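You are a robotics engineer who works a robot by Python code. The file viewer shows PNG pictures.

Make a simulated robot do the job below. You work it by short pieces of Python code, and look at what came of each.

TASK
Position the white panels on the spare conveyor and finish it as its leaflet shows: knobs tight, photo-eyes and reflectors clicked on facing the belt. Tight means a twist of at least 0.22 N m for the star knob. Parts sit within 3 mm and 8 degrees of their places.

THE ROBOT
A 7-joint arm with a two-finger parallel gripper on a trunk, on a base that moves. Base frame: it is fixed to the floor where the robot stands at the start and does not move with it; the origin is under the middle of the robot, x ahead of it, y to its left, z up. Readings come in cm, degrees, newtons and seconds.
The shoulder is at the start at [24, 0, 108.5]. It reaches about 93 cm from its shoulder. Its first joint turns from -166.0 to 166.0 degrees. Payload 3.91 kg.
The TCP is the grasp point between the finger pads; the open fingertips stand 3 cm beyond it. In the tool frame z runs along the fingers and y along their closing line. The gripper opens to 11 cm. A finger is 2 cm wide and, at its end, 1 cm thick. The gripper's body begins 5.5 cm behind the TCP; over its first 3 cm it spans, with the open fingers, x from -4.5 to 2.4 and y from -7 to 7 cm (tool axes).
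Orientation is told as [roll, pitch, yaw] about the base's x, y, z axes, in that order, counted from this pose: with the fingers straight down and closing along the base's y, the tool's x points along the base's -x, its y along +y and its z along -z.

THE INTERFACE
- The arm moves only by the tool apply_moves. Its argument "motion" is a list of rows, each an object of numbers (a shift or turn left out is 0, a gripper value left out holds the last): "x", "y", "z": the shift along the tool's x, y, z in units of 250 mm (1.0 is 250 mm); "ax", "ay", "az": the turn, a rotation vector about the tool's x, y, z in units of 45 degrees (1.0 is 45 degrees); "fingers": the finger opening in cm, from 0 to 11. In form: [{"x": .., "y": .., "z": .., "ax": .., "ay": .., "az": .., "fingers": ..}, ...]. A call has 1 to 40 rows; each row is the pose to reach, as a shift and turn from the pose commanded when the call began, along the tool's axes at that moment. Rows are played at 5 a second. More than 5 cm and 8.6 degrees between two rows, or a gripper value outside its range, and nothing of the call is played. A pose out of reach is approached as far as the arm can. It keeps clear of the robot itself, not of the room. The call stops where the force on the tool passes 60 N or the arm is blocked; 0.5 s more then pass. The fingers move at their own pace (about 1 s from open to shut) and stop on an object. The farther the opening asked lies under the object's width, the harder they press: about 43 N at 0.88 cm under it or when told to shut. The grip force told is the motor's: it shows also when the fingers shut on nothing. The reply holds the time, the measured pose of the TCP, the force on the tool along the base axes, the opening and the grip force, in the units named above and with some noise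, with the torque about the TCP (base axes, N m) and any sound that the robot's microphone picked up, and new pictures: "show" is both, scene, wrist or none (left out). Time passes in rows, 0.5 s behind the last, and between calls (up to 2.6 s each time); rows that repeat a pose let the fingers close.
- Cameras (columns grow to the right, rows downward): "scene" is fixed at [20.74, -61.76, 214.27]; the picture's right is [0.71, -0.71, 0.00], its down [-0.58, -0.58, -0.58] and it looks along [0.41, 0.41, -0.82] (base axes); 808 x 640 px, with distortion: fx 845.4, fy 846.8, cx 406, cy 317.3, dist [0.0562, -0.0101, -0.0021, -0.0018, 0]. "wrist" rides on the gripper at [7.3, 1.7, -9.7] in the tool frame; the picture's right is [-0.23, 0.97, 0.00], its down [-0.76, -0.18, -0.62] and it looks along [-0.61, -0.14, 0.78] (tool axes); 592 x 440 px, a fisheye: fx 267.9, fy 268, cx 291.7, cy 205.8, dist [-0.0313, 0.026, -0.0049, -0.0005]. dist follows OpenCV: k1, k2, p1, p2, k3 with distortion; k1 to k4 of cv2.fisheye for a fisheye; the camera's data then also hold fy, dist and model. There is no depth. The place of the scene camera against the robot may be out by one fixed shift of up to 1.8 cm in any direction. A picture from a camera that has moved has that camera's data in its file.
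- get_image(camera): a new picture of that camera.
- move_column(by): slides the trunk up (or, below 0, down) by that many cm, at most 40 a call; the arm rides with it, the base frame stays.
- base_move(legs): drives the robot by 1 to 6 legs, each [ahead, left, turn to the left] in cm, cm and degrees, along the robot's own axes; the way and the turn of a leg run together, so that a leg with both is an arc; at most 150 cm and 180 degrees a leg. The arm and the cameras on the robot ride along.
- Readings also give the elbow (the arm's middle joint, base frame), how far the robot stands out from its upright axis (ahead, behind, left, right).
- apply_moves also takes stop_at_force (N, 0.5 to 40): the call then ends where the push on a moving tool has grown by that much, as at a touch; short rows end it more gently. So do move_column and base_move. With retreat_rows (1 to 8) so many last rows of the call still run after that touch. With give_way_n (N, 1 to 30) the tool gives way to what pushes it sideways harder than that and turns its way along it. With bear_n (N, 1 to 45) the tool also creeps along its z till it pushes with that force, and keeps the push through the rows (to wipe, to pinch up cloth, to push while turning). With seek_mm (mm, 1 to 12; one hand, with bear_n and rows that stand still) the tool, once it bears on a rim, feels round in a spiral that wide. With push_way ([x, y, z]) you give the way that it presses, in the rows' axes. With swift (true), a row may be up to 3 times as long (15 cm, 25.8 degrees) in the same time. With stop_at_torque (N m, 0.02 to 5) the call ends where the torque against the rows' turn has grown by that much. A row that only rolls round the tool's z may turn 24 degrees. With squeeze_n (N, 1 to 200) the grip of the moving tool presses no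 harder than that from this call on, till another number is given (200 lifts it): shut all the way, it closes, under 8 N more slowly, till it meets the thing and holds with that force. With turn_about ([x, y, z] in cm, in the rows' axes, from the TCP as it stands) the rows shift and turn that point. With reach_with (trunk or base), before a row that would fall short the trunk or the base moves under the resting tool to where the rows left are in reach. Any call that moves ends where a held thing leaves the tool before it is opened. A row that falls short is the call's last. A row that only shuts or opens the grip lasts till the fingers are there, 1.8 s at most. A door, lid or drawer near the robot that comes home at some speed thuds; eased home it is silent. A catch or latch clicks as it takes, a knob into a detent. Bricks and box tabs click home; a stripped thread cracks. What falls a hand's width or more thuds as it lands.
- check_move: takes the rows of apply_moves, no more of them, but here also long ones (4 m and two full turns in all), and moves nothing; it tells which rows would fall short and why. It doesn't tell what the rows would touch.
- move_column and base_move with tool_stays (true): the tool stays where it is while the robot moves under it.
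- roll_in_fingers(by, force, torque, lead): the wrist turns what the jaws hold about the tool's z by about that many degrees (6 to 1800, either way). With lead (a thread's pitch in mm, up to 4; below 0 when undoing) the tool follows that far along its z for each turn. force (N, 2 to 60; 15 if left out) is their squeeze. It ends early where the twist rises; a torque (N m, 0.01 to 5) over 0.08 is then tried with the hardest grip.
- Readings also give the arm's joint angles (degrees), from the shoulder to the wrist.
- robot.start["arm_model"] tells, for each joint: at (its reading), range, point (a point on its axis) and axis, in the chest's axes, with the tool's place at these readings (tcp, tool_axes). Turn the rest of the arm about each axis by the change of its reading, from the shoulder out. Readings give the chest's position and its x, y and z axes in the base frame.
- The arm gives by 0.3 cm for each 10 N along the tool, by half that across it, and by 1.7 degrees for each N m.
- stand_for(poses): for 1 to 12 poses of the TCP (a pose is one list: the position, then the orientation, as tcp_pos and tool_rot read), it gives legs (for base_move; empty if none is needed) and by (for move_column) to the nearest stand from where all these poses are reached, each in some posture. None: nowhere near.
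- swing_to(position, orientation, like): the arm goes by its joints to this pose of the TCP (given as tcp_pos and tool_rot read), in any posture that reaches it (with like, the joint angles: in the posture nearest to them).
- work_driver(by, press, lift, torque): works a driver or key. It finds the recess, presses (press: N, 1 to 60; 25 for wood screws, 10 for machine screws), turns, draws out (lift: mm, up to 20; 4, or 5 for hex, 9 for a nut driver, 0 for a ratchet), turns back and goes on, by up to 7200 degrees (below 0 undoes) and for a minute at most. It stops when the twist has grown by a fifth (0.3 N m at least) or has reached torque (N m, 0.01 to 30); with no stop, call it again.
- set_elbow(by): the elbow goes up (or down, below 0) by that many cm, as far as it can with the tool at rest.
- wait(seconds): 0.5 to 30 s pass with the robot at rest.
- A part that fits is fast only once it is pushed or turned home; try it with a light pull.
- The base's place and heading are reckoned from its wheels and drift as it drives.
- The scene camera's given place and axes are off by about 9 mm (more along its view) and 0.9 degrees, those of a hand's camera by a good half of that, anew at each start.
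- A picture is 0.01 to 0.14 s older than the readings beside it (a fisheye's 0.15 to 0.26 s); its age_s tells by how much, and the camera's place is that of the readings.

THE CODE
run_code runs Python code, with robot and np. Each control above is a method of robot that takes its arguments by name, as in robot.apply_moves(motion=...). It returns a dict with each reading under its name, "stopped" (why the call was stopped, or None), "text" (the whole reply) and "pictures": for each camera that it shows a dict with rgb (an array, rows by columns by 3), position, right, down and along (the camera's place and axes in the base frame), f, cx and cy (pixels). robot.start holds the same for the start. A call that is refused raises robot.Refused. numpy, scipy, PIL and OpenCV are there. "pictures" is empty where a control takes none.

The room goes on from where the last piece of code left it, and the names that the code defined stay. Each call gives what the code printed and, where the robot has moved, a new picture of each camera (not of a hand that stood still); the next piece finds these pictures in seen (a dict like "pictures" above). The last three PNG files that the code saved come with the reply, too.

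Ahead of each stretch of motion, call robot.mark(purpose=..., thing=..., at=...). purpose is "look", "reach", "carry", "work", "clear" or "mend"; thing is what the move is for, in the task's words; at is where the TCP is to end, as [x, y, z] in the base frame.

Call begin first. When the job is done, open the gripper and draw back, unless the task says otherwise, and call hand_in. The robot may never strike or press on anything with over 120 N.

Request:
begin()

```text
The code runs in /workdir/runs/start0.
time: 0.0
tcp_pos: [44.73, 32.99, 119.18]
tool_rot: [0.0, 0.0, 0.0]
force: [-0.2, 0.5, 0.0]
moment: [0.03, 0.0, -0.05]
grip_width: 11.0
finger_force: 0.1
joint angles: [-114.8, 110.2, 56.1, 103.9, -120.6, -115.2, -2.3]
elbow: [13.02, 31.0, 122.78]
trunk travel left (down, up): [-60.0, 8.2]
robot x, y, heading: [-0.03, -0.23, -0.0]
stands out: [49.2, 34.0, 40.0, 34.0]
chest position: [14.01, 0.01, 108.53]
chest axes: [[1.0, 0.0, 0.0], [0.0, 1.0, 0.0], [0.0, 0.0, 1.0]]
at 0 s; pictures: scene, wrist
```

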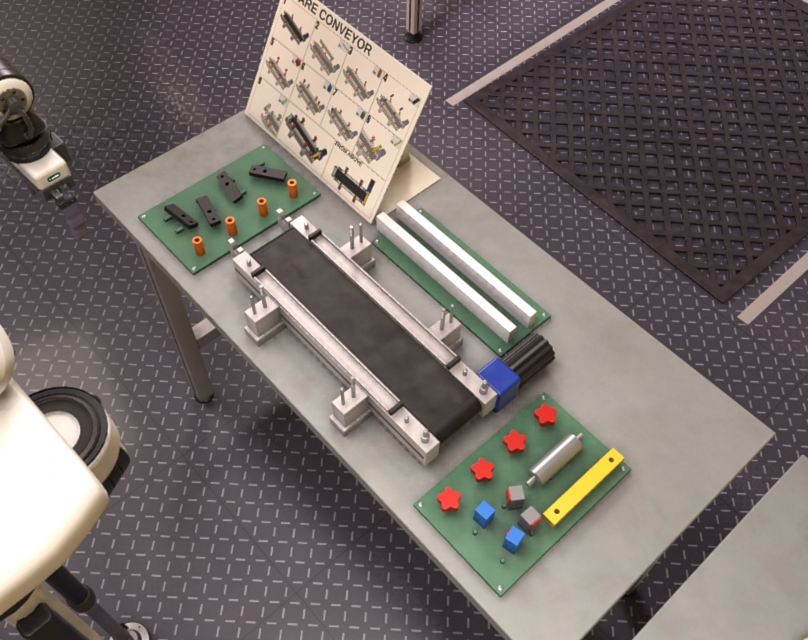

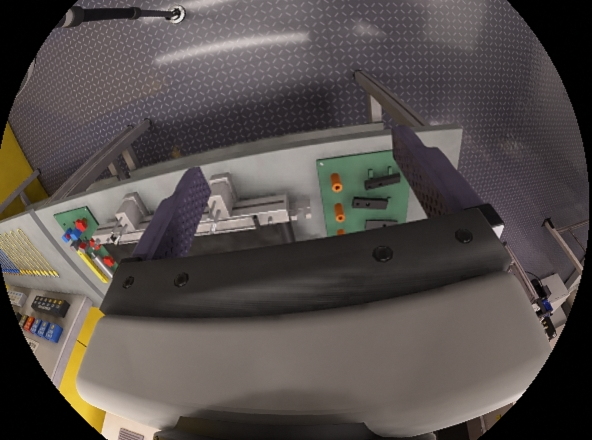

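```python
import cv2, json
from PIL import Image
st=robot.start
print(st.keys())
for k,v in st.items():
    if k not in('pictures','text'): print(k,v)
for c,p in st['pictures'].items():
    print(c,{k:(v if k!='rgb' else v.shape) for k,v in p.items()})
def crop(img,box,s,name,interp=Image.LANCZOS):
    im=Image.fromarray(np.asarray(img).astype(np.uint8)).crop(box)
    im=im.resize((int(im.width*s),int(im.height*s)),interp); im.save(name)
S0=st['pictures']['scene']['rgb']
crop(S0,(235,0,445,230),5,'a.png')
crop(S0,(120,130,420,370),4,'b.png')
crop(S0,(390,330,650,600),4,'c.png')
```

```text
dict_keys(['stopped', 'text', 'time', 'tcp_pos', 'tool_rot', 'force', 'moment', 'grip_width', 'finger_force', 'joint angles', 'elbow', 'trunk travel left (down, up)', 'robot x, y, heading', 'stands out', 'chest position', 'chest axes', 'pictures', 'arm_model'])
stopped None
time 0.0
tcp_pos [44.73, 32.99, 119.18]
tool_rot [0.0, 0.0, 0.0]
force [-0.2, 0.5, 0.0]
moment [0.03, 0.0, -0.05]
grip_width 11.0
finger_force 0.1
joint angles [-114.8, 110.2, 56.1, 103.9, -120.6, -115.2, -2.3]
elbow [13.02, 31.0, 122.78]
trunk travel left (down, up) [-60.0, 8.2]
robot x, y, heading [-0.03, -0.23, -0.0]
stands out [49.2, 34.0, 40.0, 34.0]
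chest position [14.01, 0.01, 108.53]
chest axes [[1.0, 0.0, 0.0], [0.0, 1.0, 0.0], [0.0, 0.0, 1.0]]
arm_model {'at': [-114.82, 110.16, 56.09, 103.93, -120.59, -115.17, -2.32], 'range': [[-164.0, 164.0], [-66.0, 124.0], [-147.0, 147.0], [2.0, 147.0], [-164.0, 164.0], [-115.0, 115.0], [-172.0, 172.0]], 'point': [[10.0, 0.0, 10.0], [10.0, 0.0, 0.0], [5.74, 9.2, 3.72], [-1.24, 31.28, 14.26], [8.53, 33.93, 20.78], [30.67, 33.04, 31.2], [30.67, 33.04, 24.2]], 'axis': [[0.0, 0.0, -1.0], [0.9076, 0.4198, 0.0], [-0.3941, 0.852, 0.3447], [0.3863, 0.4939, -0.779], [0.9043, -0.0364, 0.4254], [-0.0402, -0.9992, 0.0], [0.0002, 0.0, -1.0]], 'slides': [False, False, False, False, False, False, False], 'tcp': [30.67, 33.04, 10.7], 'tool_axes': [[-1.0, -0.0004, -0.0002], [-0.0004, 1.0, 0.0], [0.0002, 0.0, -1.0]]}
scene {'position': array([ 20.74, -61.76, 214.27]), 'right': array([ 0.7077, -0.7065,  0.    ]), 'down': array([-0.5772, -0.5781, -0.5768]), 'along': array([ 0.4075,  0.4082, -0.8169]), 'f': 845.4, 'cx': 406.0, 'cy': 317.3, 'fy': 846.8, 'dist': array([ 0.0562, -0.0101, -0.0021, -0.0018,  0.    ]), 'model': 'radial', 'age_s': 0.078, 'rgb': (640, 808, 3)}
wrist {'position': array([ 37.37,  34.76, 129.  ]), 'right': array([ 2.257e-01,  9.742e-01, -4.000e-04]), 'down': array([ 0.7617, -0.1761,  0.6236]), 'along': array([ 0.6074, -0.1412, -0.7818]), 'f': 267.9, 'cx': 291.7, 'cy': 205.8, 'fy': 268.0, 'dist': array([-0.0313,  0.026 , -0.0049, -0.0005]), 'model': 'fisheye', 'age_s': 0.177, 'rgb': (440, 592, 3)}
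at 0 s; pictures: a.png, b.png, c.png
```

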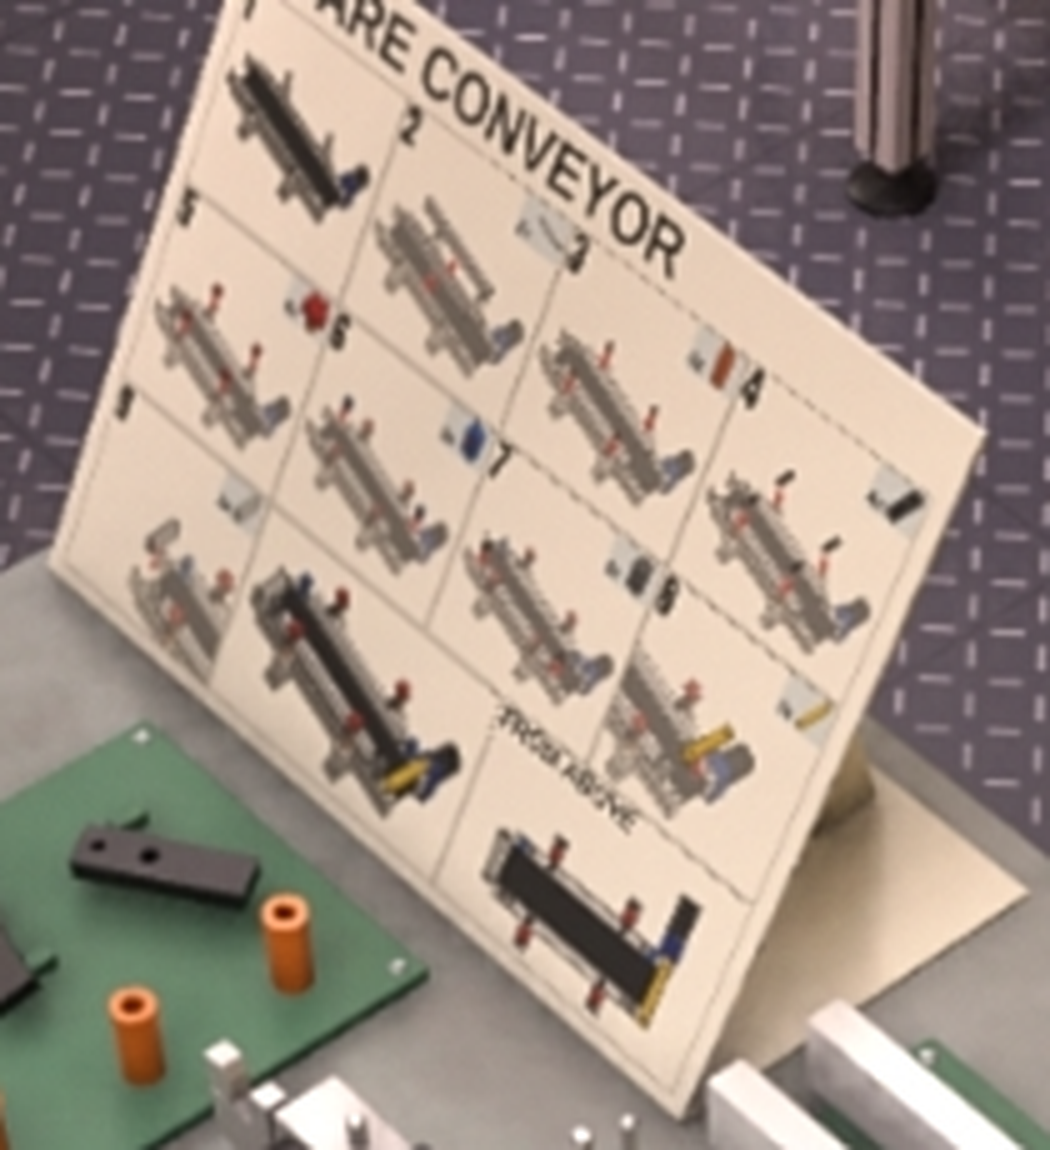

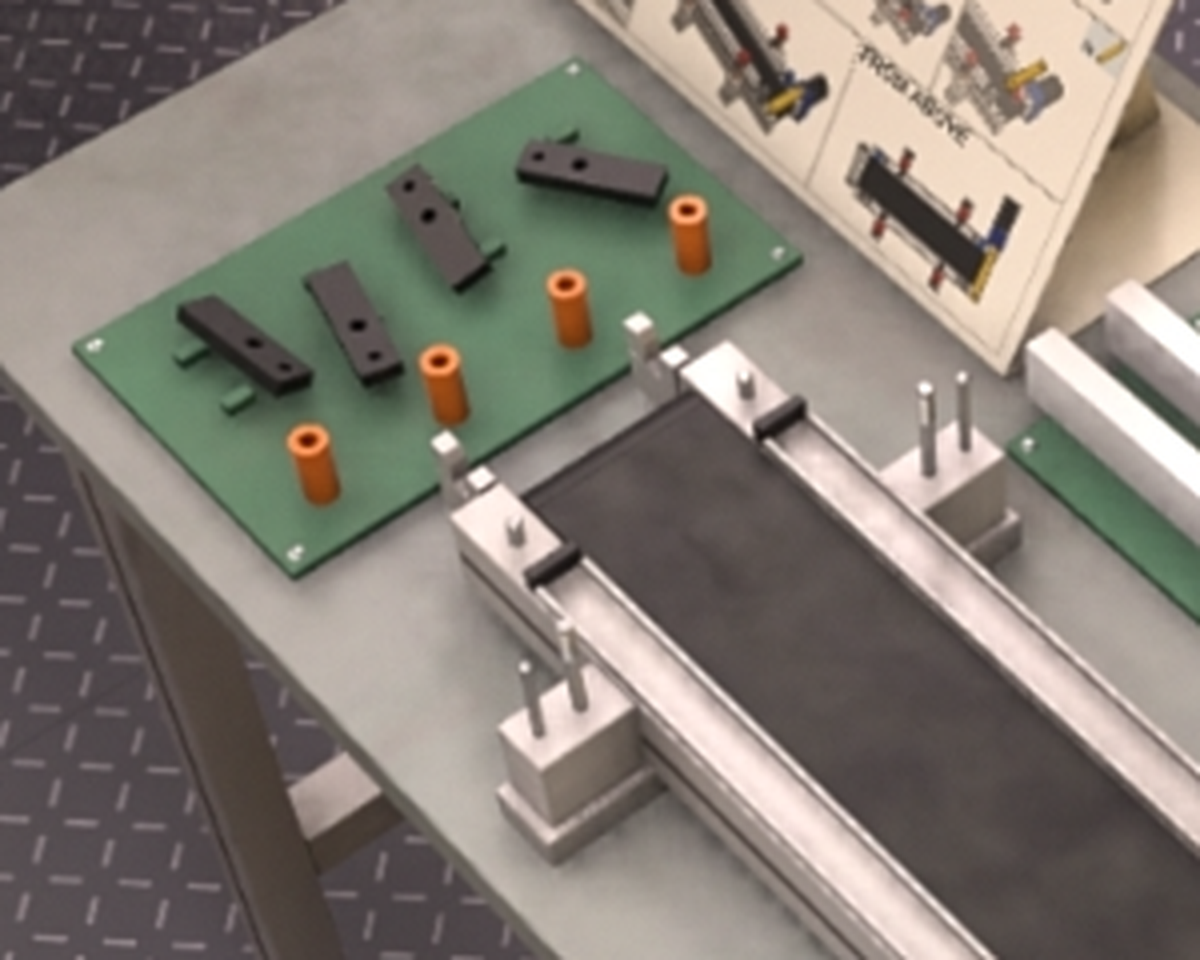

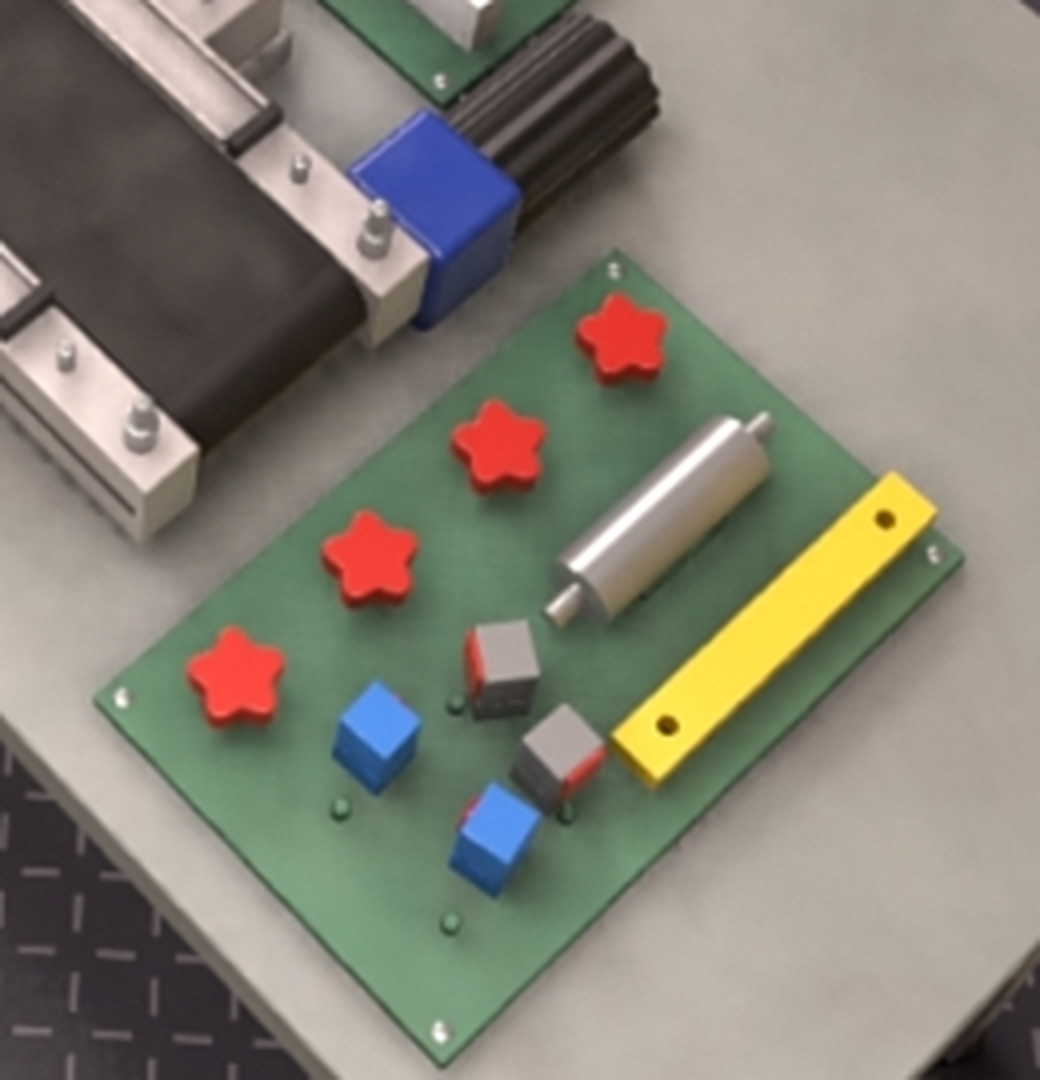

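```python
def grab(cam,n=12):
    ps=[robot.get_image(camera=cam) for _ in range(n)]
    ps=[p['pictures'][cam] for p in ps]
    p=dict(ps[-1]); p['rgb']=np.mean([q['rgb'].astype(float) for q in ps],0); p['all']=[q['rgb'] for q in ps]
    for k in('position','right','down','along'): p[k]=np.mean([q[k] for q in ps],0)
    return p
r=robot.get_image(camera='scene'); print(r.keys()); print(r['text'])
SC0=grab('scene',16)
print([np.abs(a.astype(float)-SC0['rgb']).mean().round(2) for a in SC0['all']])
src=np.float32([[284,-12],[431,86],[371,222],[245,113]])
dst=np.float32([[0,0],[1500,0],[1500,1200],[0,1200]])
H=cv2.getPerspectiveTransform(src,dst)
w=cv2.warpPerspective(SC0['rgb'].astype(np.float32),H,(1500,1200),flags=cv2.INTER_LANCZOS4)
Image.fromarray(np.clip(w,0,255).astype(np.uint8)).save('a.png')
crop(SC0['rgb'],(320,180,570,420),5,'b.png')
crop(SC0['rgb'],(290,330,520,480),5,'c.png')
```

```text
dict_keys(['stopped', 'text', 'taken', 'pictures'])
taken
[np.float64(0.61), np.float64(0.61), np.float64(0.61), np.float64(0.61), np.float64(0.61), np.float64(0.61), np.float64(0.61), np.float64(0.61), np.float64(0.61), np.float64(0.61), np.float64(0.61), np.float64(0.61), np.float64(0.61), np.float64(0.61), np.float64(0.62), np.float64(0.61)]
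at 0 s; pictures: a.png, b.png, c.png
```

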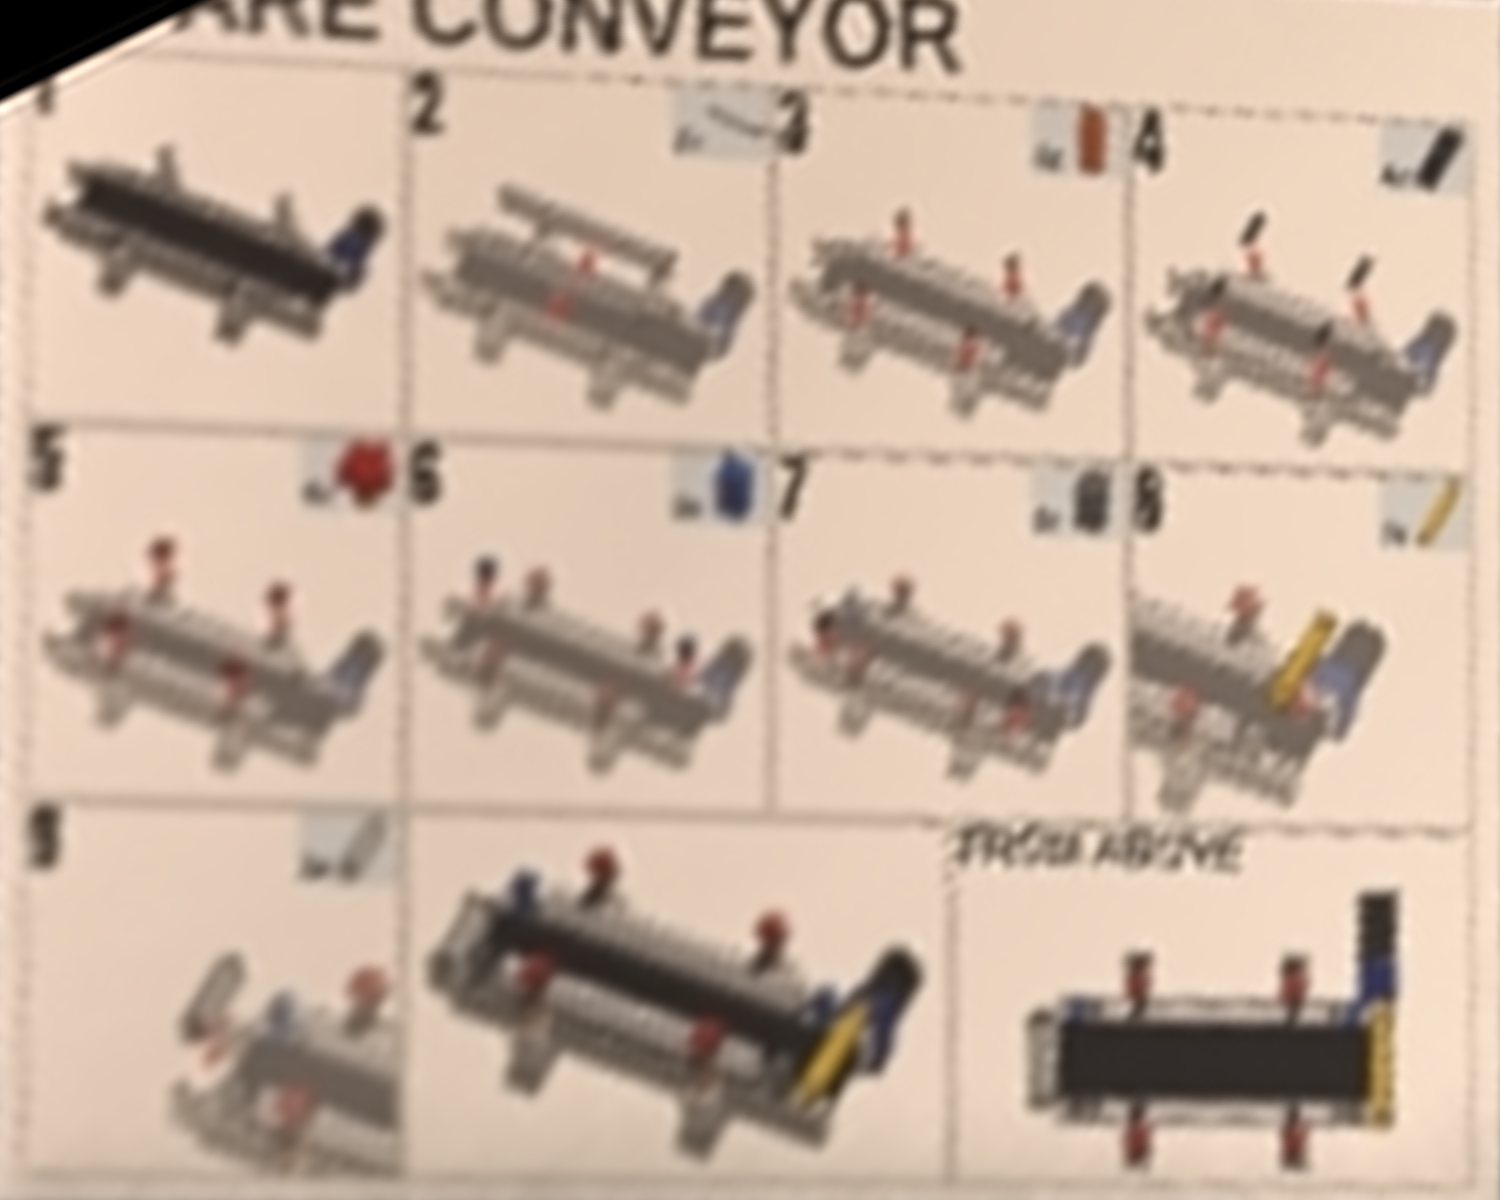

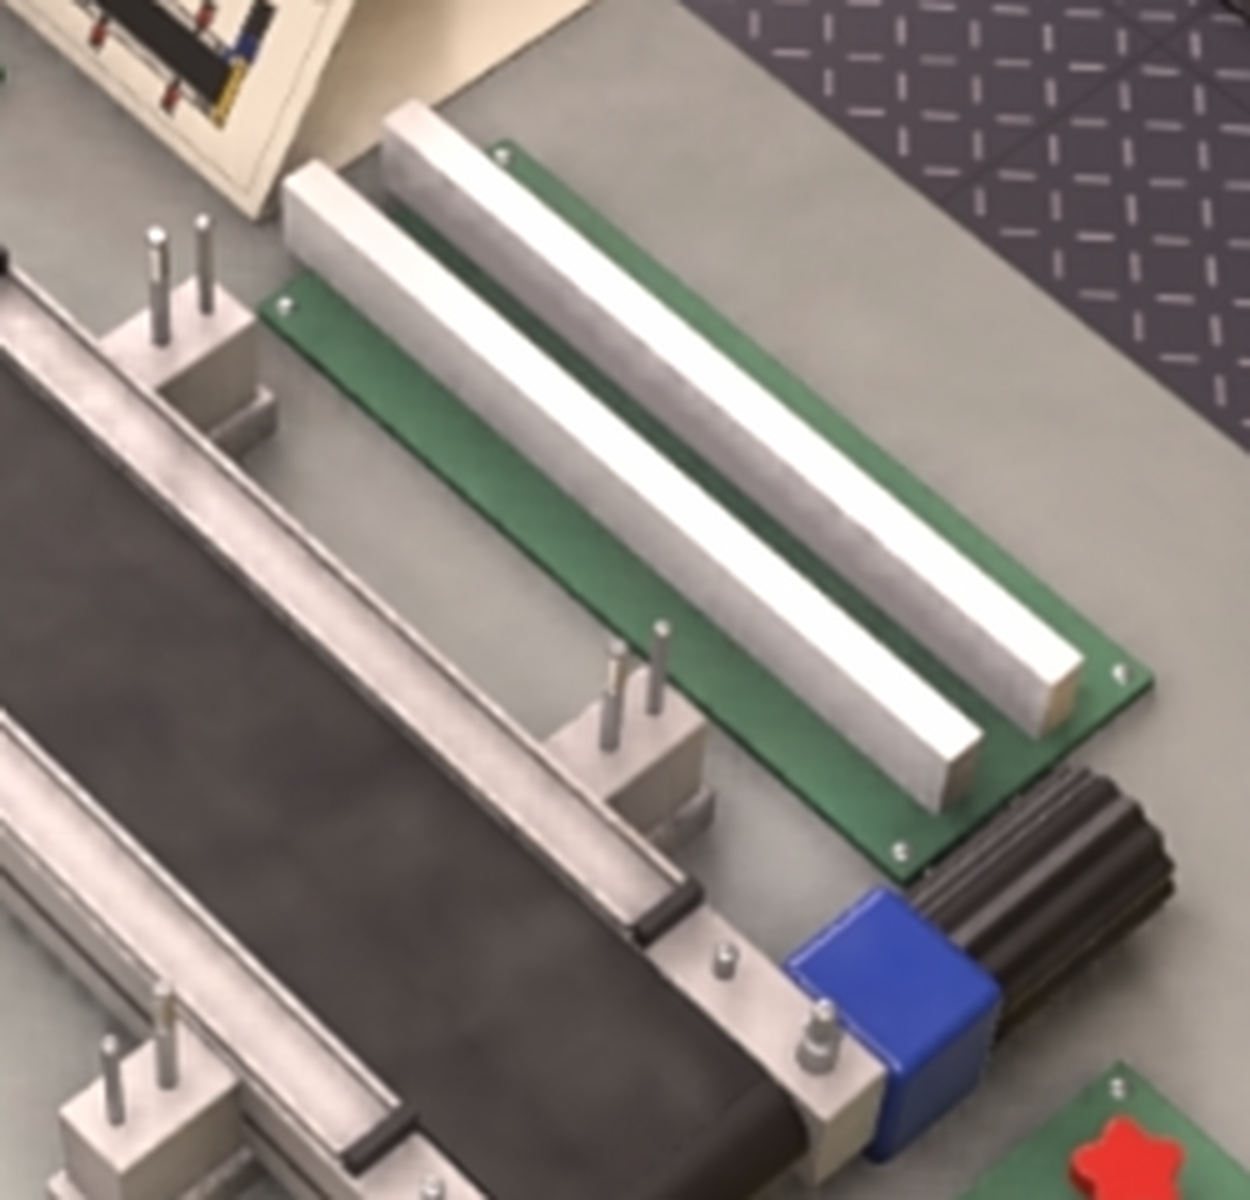

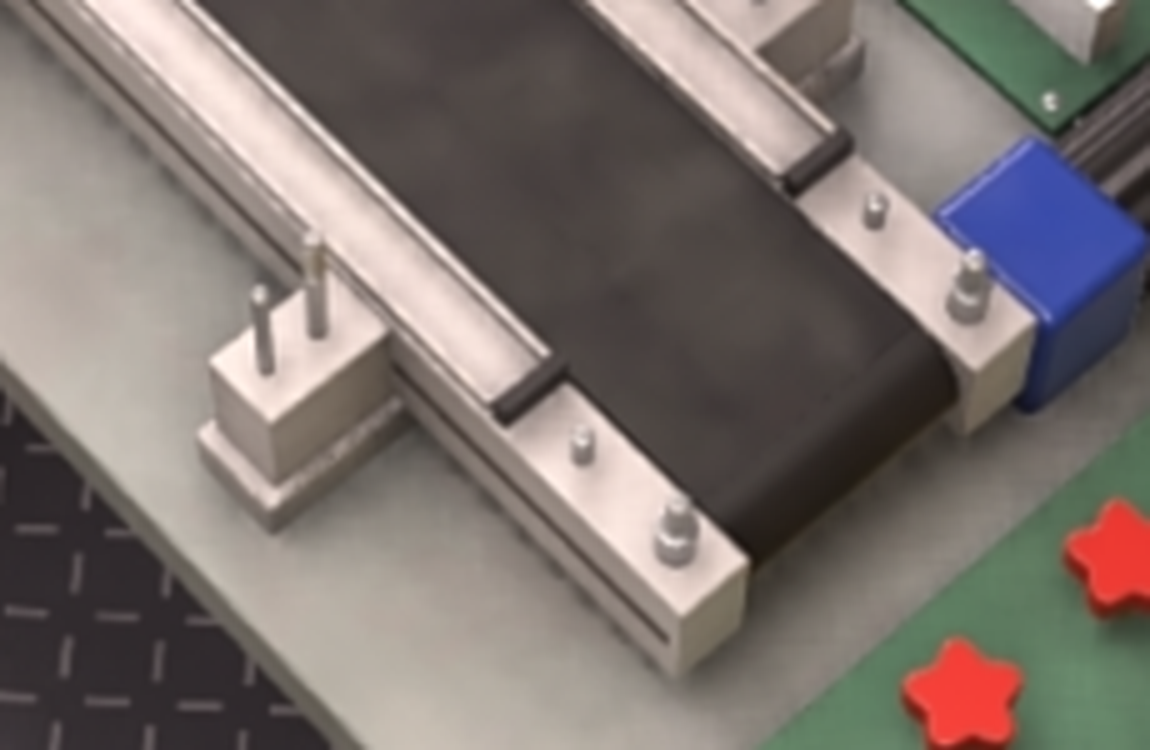

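```python
from scipy.spatial.transform import Rotation as Rot
from scipy.optimize import least_squares
np.set_printoptions(precision=2,suppress=True,linewidth=160)
def camR(p):
    M=np.array([p['right'],p['down'],p['along']],float).T
    U,_,Vt=np.linalg.svd(M); return U@Vt
def Kof(p): return np.array([[p['f'],0,p['cx']],[0,p['fy'],p['cy']],[0,0,1.]])
def proj(p,X):
    X=np.atleast_2d(np.array(X,float)); Xc=(X-p['position'])@camR(p)
    d=p['dist']
    if p['model']=='fisheye':
        r=np.hypot(Xc[:,0],Xc[:,1]); th=np.arctan2(r,Xc[:,2])
        td=th*(1+d[0]*th**2+d[1]*th**4+d[2]*th**6+d[3]*th**8)
        x=Xc[:,0]/np.maximum(r,1e-9)*td; y=Xc[:,1]/np.maximum(r,1e-9)*td
    else:
        a=Xc[:,0]/Xc[:,2]; b=Xc[:,1]/Xc[:,2]; r2=a*a+b*b
        k=1+d[0]*r2+d[1]*r2**2+d[4]*r2**3
        x=a*k+2*d[2]*a*b+d[3]*(r2+2*a*a); y=b*k+d[2]*(r2+2*b*b)+2*d[3]*a*b
    return np.c_[p['f']*x+p['cx'],p['fy']*y+p['cy']]
def ray(p,uv):
    uv=np.atleast_2d(np.array(uv,float)); d=p['dist']
    if p['model']=='fisheye':
        x=(uv[:,0]-p['cx'])/p['f']; y=(uv[:,1]-p['cy'])/p['fy']; td=np.hypot(x,y); th=td.copy()
        for _ in range(20):
            f=th*(1+d[0]*th**2+d[1]*th**4+d[2]*th**6+d[3]*th**8)-td
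            th-=f/(1+3*d[0]*th**2+5*d[1]*th**4+7*d[2]*th**6+9*d[3]*th**8)
        s=np.sin(th)/np.maximum(td,1e-9); v=np.c_[x*s,y*s,np.cos(th)]
    else:
        n=cv2.undistortPoints(uv.reshape(-1,1,2),Kof(p),np.array(d)).reshape(-1,2)
        v=np.c_[n,np.ones(len(n))]; v/=np.linalg.norm(v,axis=1)[:,None]
    return v@camR(p).T
def onz(p,uv,z):
    v=ray(p,uv); t=(z-p['position'][2])/v[:,2]
    r=p['position']+v*t[:,None]
    return r[0] if len(r)==1 else r
def tri(obs):
    A=np.zeros((3,3));b=np.zeros(3)
    for p,uv in obs:
        v=ray(p,uv)[0]; M=np.eye(3)-np.outer(v,v); A+=M; b+=M@p['position']
    X=np.linalg.solve(A,b)
    return X,[ (proj(p,X)[0]-uv).round(1) for p,uv in obs]
from PIL import ImageDraw
def zoom(p,box,s,name,pts=None,grid=10,gamma=1.0,lines=None):
    img=p['rgb'] if isinstance(p,dict) else p
    x0,y0,x1,y1=box
    M=np.array([[s,0,-(x0-0.5)*s-0.5],[0,s,-(y0-0.5)*s-0.5]],float)
    w=cv2.warpAffine(np.asarray(img,np.float32),M,(int((x1-x0)*s),int((y1-y0)*s)),flags=cv2.INTER_CUBIC)
    w=255*(np.clip(w,0,255)/255)**gamma
    im=Image.fromarray(w.astype(np.uint8)); d=ImageDraw.Draw(im)
    T=lambda u,v:((u-x0+0.5)*s-0.5,(v-y0+0.5)*s-0.5)
    if grid:
        for u in range(int(np.ceil(x0/grid)*grid),x1,grid):
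            a=T(u,0)[0]; d.line([(a,0),(a,8)],fill=(255,255,0)); d.text((a+2,8),str(u),fill=(255,255,0))
        for v in range(int(np.ceil(y0/grid)*grid),y1,grid):
            a=T(0,v)[1]; d.line([(0,a),(8,a)],fill=(255,255,0)); d.text((10,a-5),str(v),fill=(255,255,0))
    if pts is not None:
        for u,v in np.atleast_2d(pts):
            a,b=T(u,v); d.line([(a-5,b),(a+5,b)],fill=(0,255,255)); d.line([(a,b-5),(a,b+5)],fill=(0,255,255))
    if lines is not None:
        for L in lines: d.line([T(u,v) for u,v in L],fill=(0,255,0))
    if name: im.save(name)
    return im
def unz(box,s,xy):  # zoomed pixel -> source pixel
    xy=np.array(xy,float); return (xy+0.5)/s-0.5+np.array(box[:2])
W0=grab('wrist',12)
zoom(W0,(290,130,440,250),8,'a.png')
zoom(W0,(40,160,320,290),5,'b.png')
zoom(SC0,(130,135,330,285),6,'c.png')
```

```text
at 0 s; pictures: a.png, b.png, c.png
```

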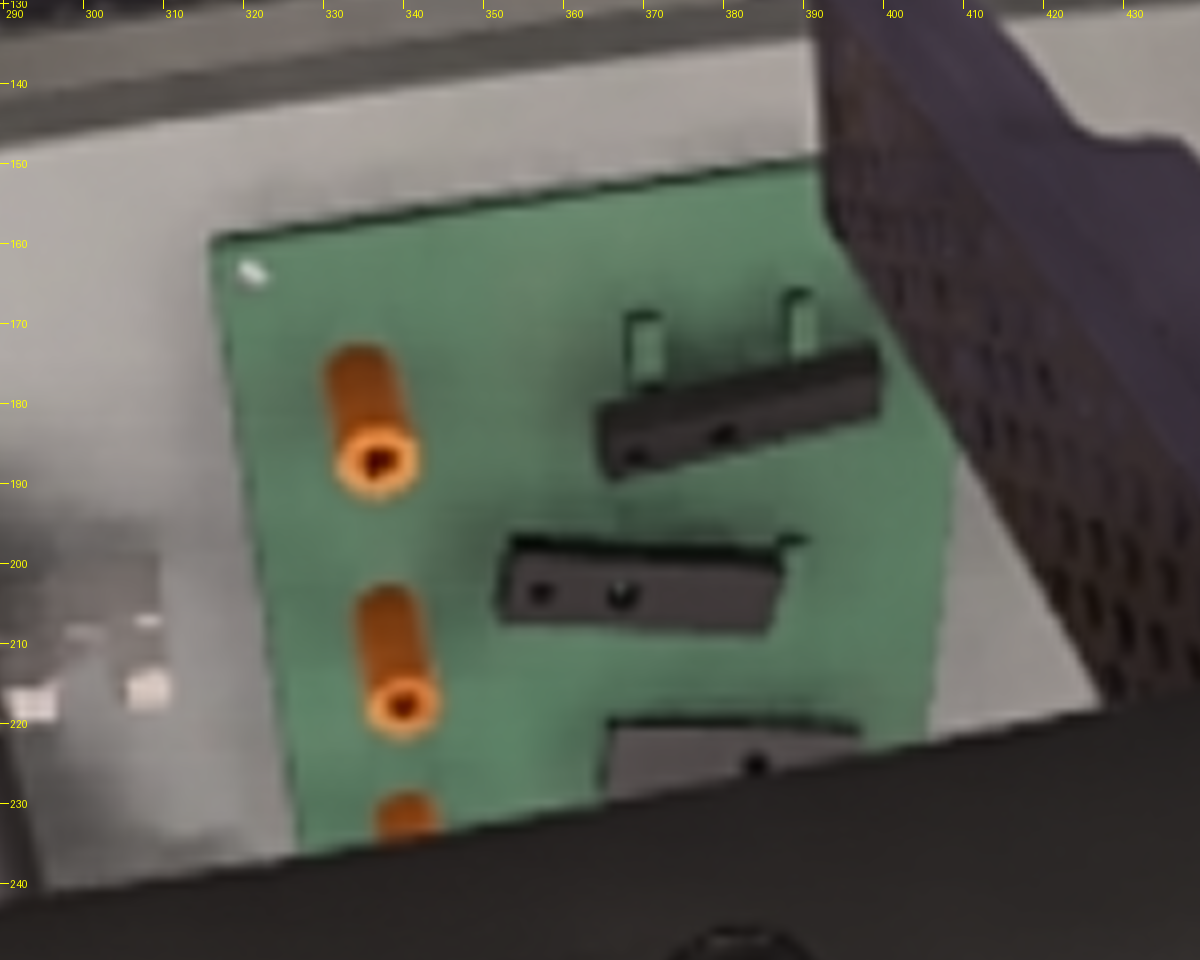

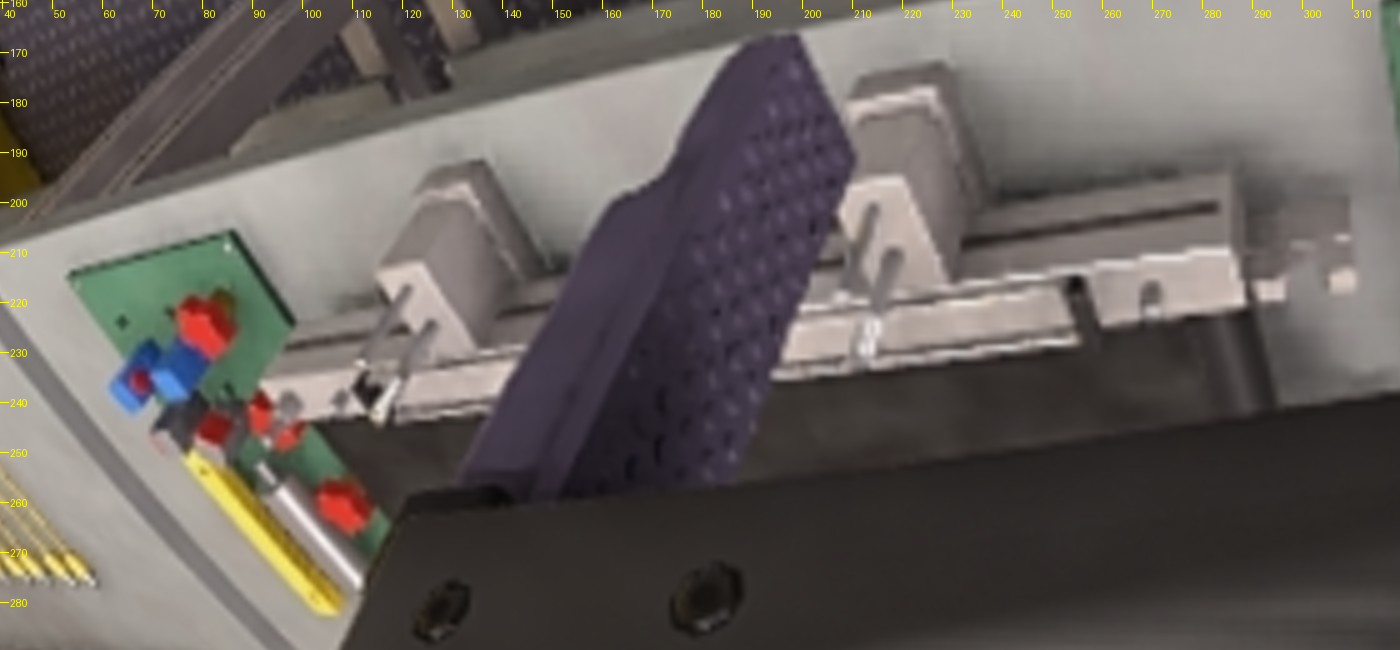

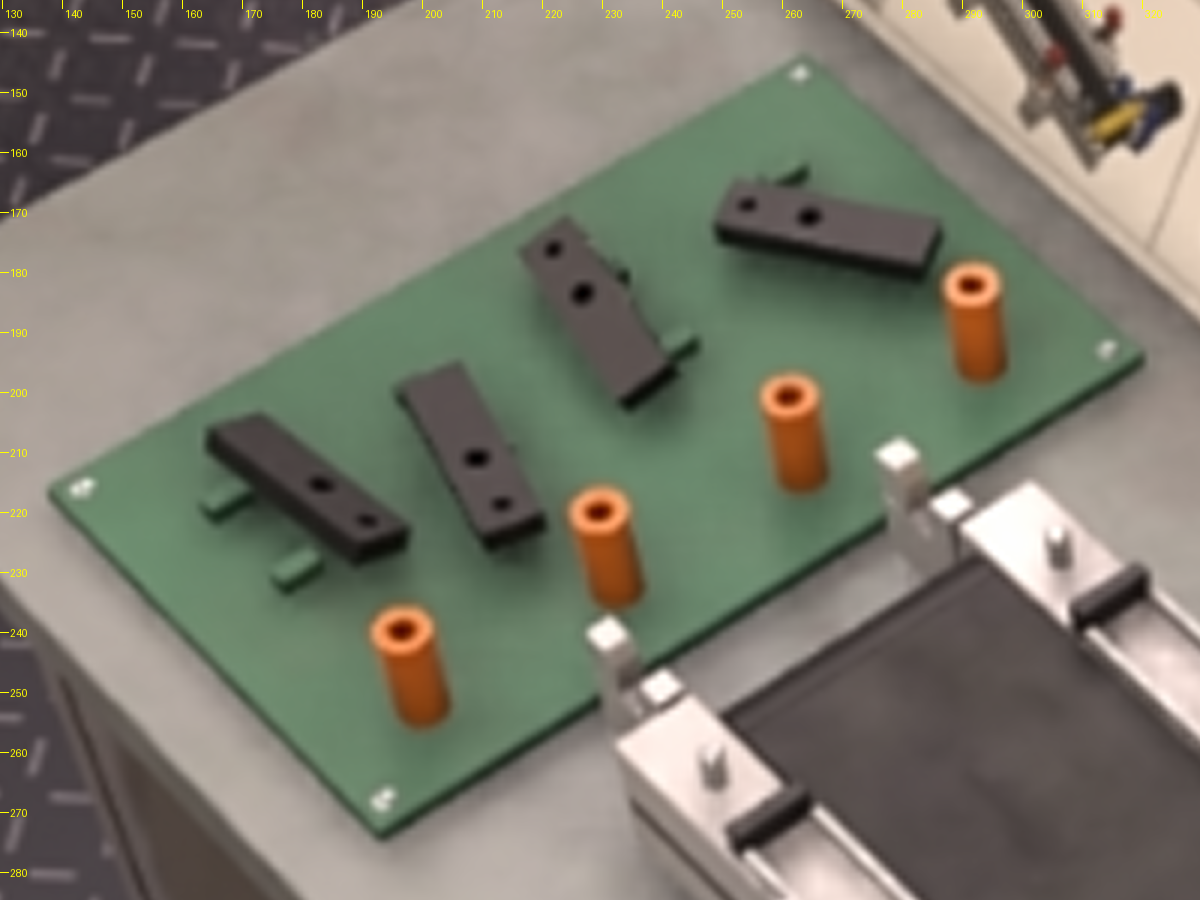

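```python
bw=(290,130,440,250); bs=(130,135,330,285); bw2=(40,160,320,290)
pairs={'matL_screw':((253,273),(384,800)),'sl1':((378,461),(402,630)),'sl2':((403,705),(600,511)),
'c1big':((722,435),(321,484)),'c1small':((636,456),(367,520)),'c2big':((622,596),(476,458)),'c2small':((541,592),(501,504)),'c3big':((756,765),(582,293)),
'forkN_out':((149,689),(607,633)),'forkN_in':((32,703),(660,686)),'rib1a':((645,345),(297,568)),'matLc':((211,238),(381,834))}
for k,(a,b) in pairs.items():
    print(k,*tri([(W0,unz(bw,8,a)),(SC0,unz(bs,6,b))]))
print('matR screw',*tri([(W0,unz(bw2,5,(228,245))),(SC0,(420,504))]))
print('knob1',*tri([(W0,unz(bw2,5,(203,328))),(SC0,(448.6,498.5))]))
print('stud NL top',*tri([(W0,unz(bw2,5,(867,350))),(SC0,(261,286))]))
```

```text
matL_screw [61.06 34.9  90.7 ] [array([3.4, 7.1]), array([-3. ,  6.5])]
sl1 [64.21 36.89 94.06] [array([4.6, 8.1]), array([-2.5,  7.9])]
sl2 [71.81 36.83 93.25] [array([5. , 7.5]), array([-1.6,  8.8])]
c1big [66.72 44.88 92.09] [array([5.2, 8.1]), array([-1.8,  8.8])]
c1small [66.93 42.85 91.95] [array([4.9, 7.8]), array([-1.9,  8.5])]
c2big [70.99 42.44 91.86] [array([5.1, 7.6]), array([-1.4,  9. ])]
c2small [70.4  40.46 91.83] [array([4.9, 7.5]), array([-1.6,  8.6])]
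c3big [78.3  46.19 91.03] [array([5.4, 6.9]), array([-0.2,  9.6])]
forkN_out [68.07 31.32 95.34] [array([4.6, 7.7]), array([-2.2,  8.2])]
forkN_in [67.98 28.75 95.18] [array([4.4, 7.5]), array([-2.3,  7.9])]
rib1a [64.3  43.22 91.56] [array([4.7, 8. ]), array([-2.4,  8.2])]
matLc [60.26 34.17 90.39] [array([3.4, 7.3]), array([-3.3,  6.5])]
matR screw [ 59.51 -25.58  86.96] [array([0.9, 2.1]), array([-2.2,  3.2])]
knob1 [ 62.52 -28.86  89.52] [array([1. , 2.1]), array([-2.2,  3.4])]
stud NL top [63.57 16.47 99.89] [array([4.1, 7.7]), array([-3.2,  7.6])]
at 0 s; pictures: none, as the robot has not moved
```

```python
for i in range(5):
    p=robot.get_image(camera='wrist')['pictures']['wrist']; print(p['position'].tolist(),p['right'].tolist(),p['along'].tolist())
print([m for m in dir(robot) if not m.startswith('_')])
import os; print(os.listdir('.'))
zoom(SC0,(220,195,385,350),7,'a.png')
zoom(SC0,(320,290,510,470),6,'b.png')
zoom(SC0,(410,385,640,600),5,'c.png')
```

```text
[37.37, 34.76, 129.0] [0.2257, 0.9742, -0.0004] [0.6074, -0.1412, -0.7818]
[37.37, 34.76, 129.0] [0.2257, 0.9742, -0.0004] [0.6074, -0.1412, -0.7818]
[37.37, 34.76, 129.0] [0.2257, 0.9742, -0.0004] [0.6074, -0.1412, -0.7818]
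[37.37, 34.76, 129.0] [0.2257, 0.9742, -0.0004] [0.6074, -0.1412, -0.7818]
[37.37, 34.76, 129.0] [0.2257, 0.9742, -0.0004] [0.6074, -0.1412, -0.7818]
['Refused', 'start']
['now.json', '.link', '.new', 'a.png', '.mark', 'c.png', '.shown', 'printed.txt', 'pics', 'b.png']
at 0 s; pictures: a.png, b.png, c.png
```

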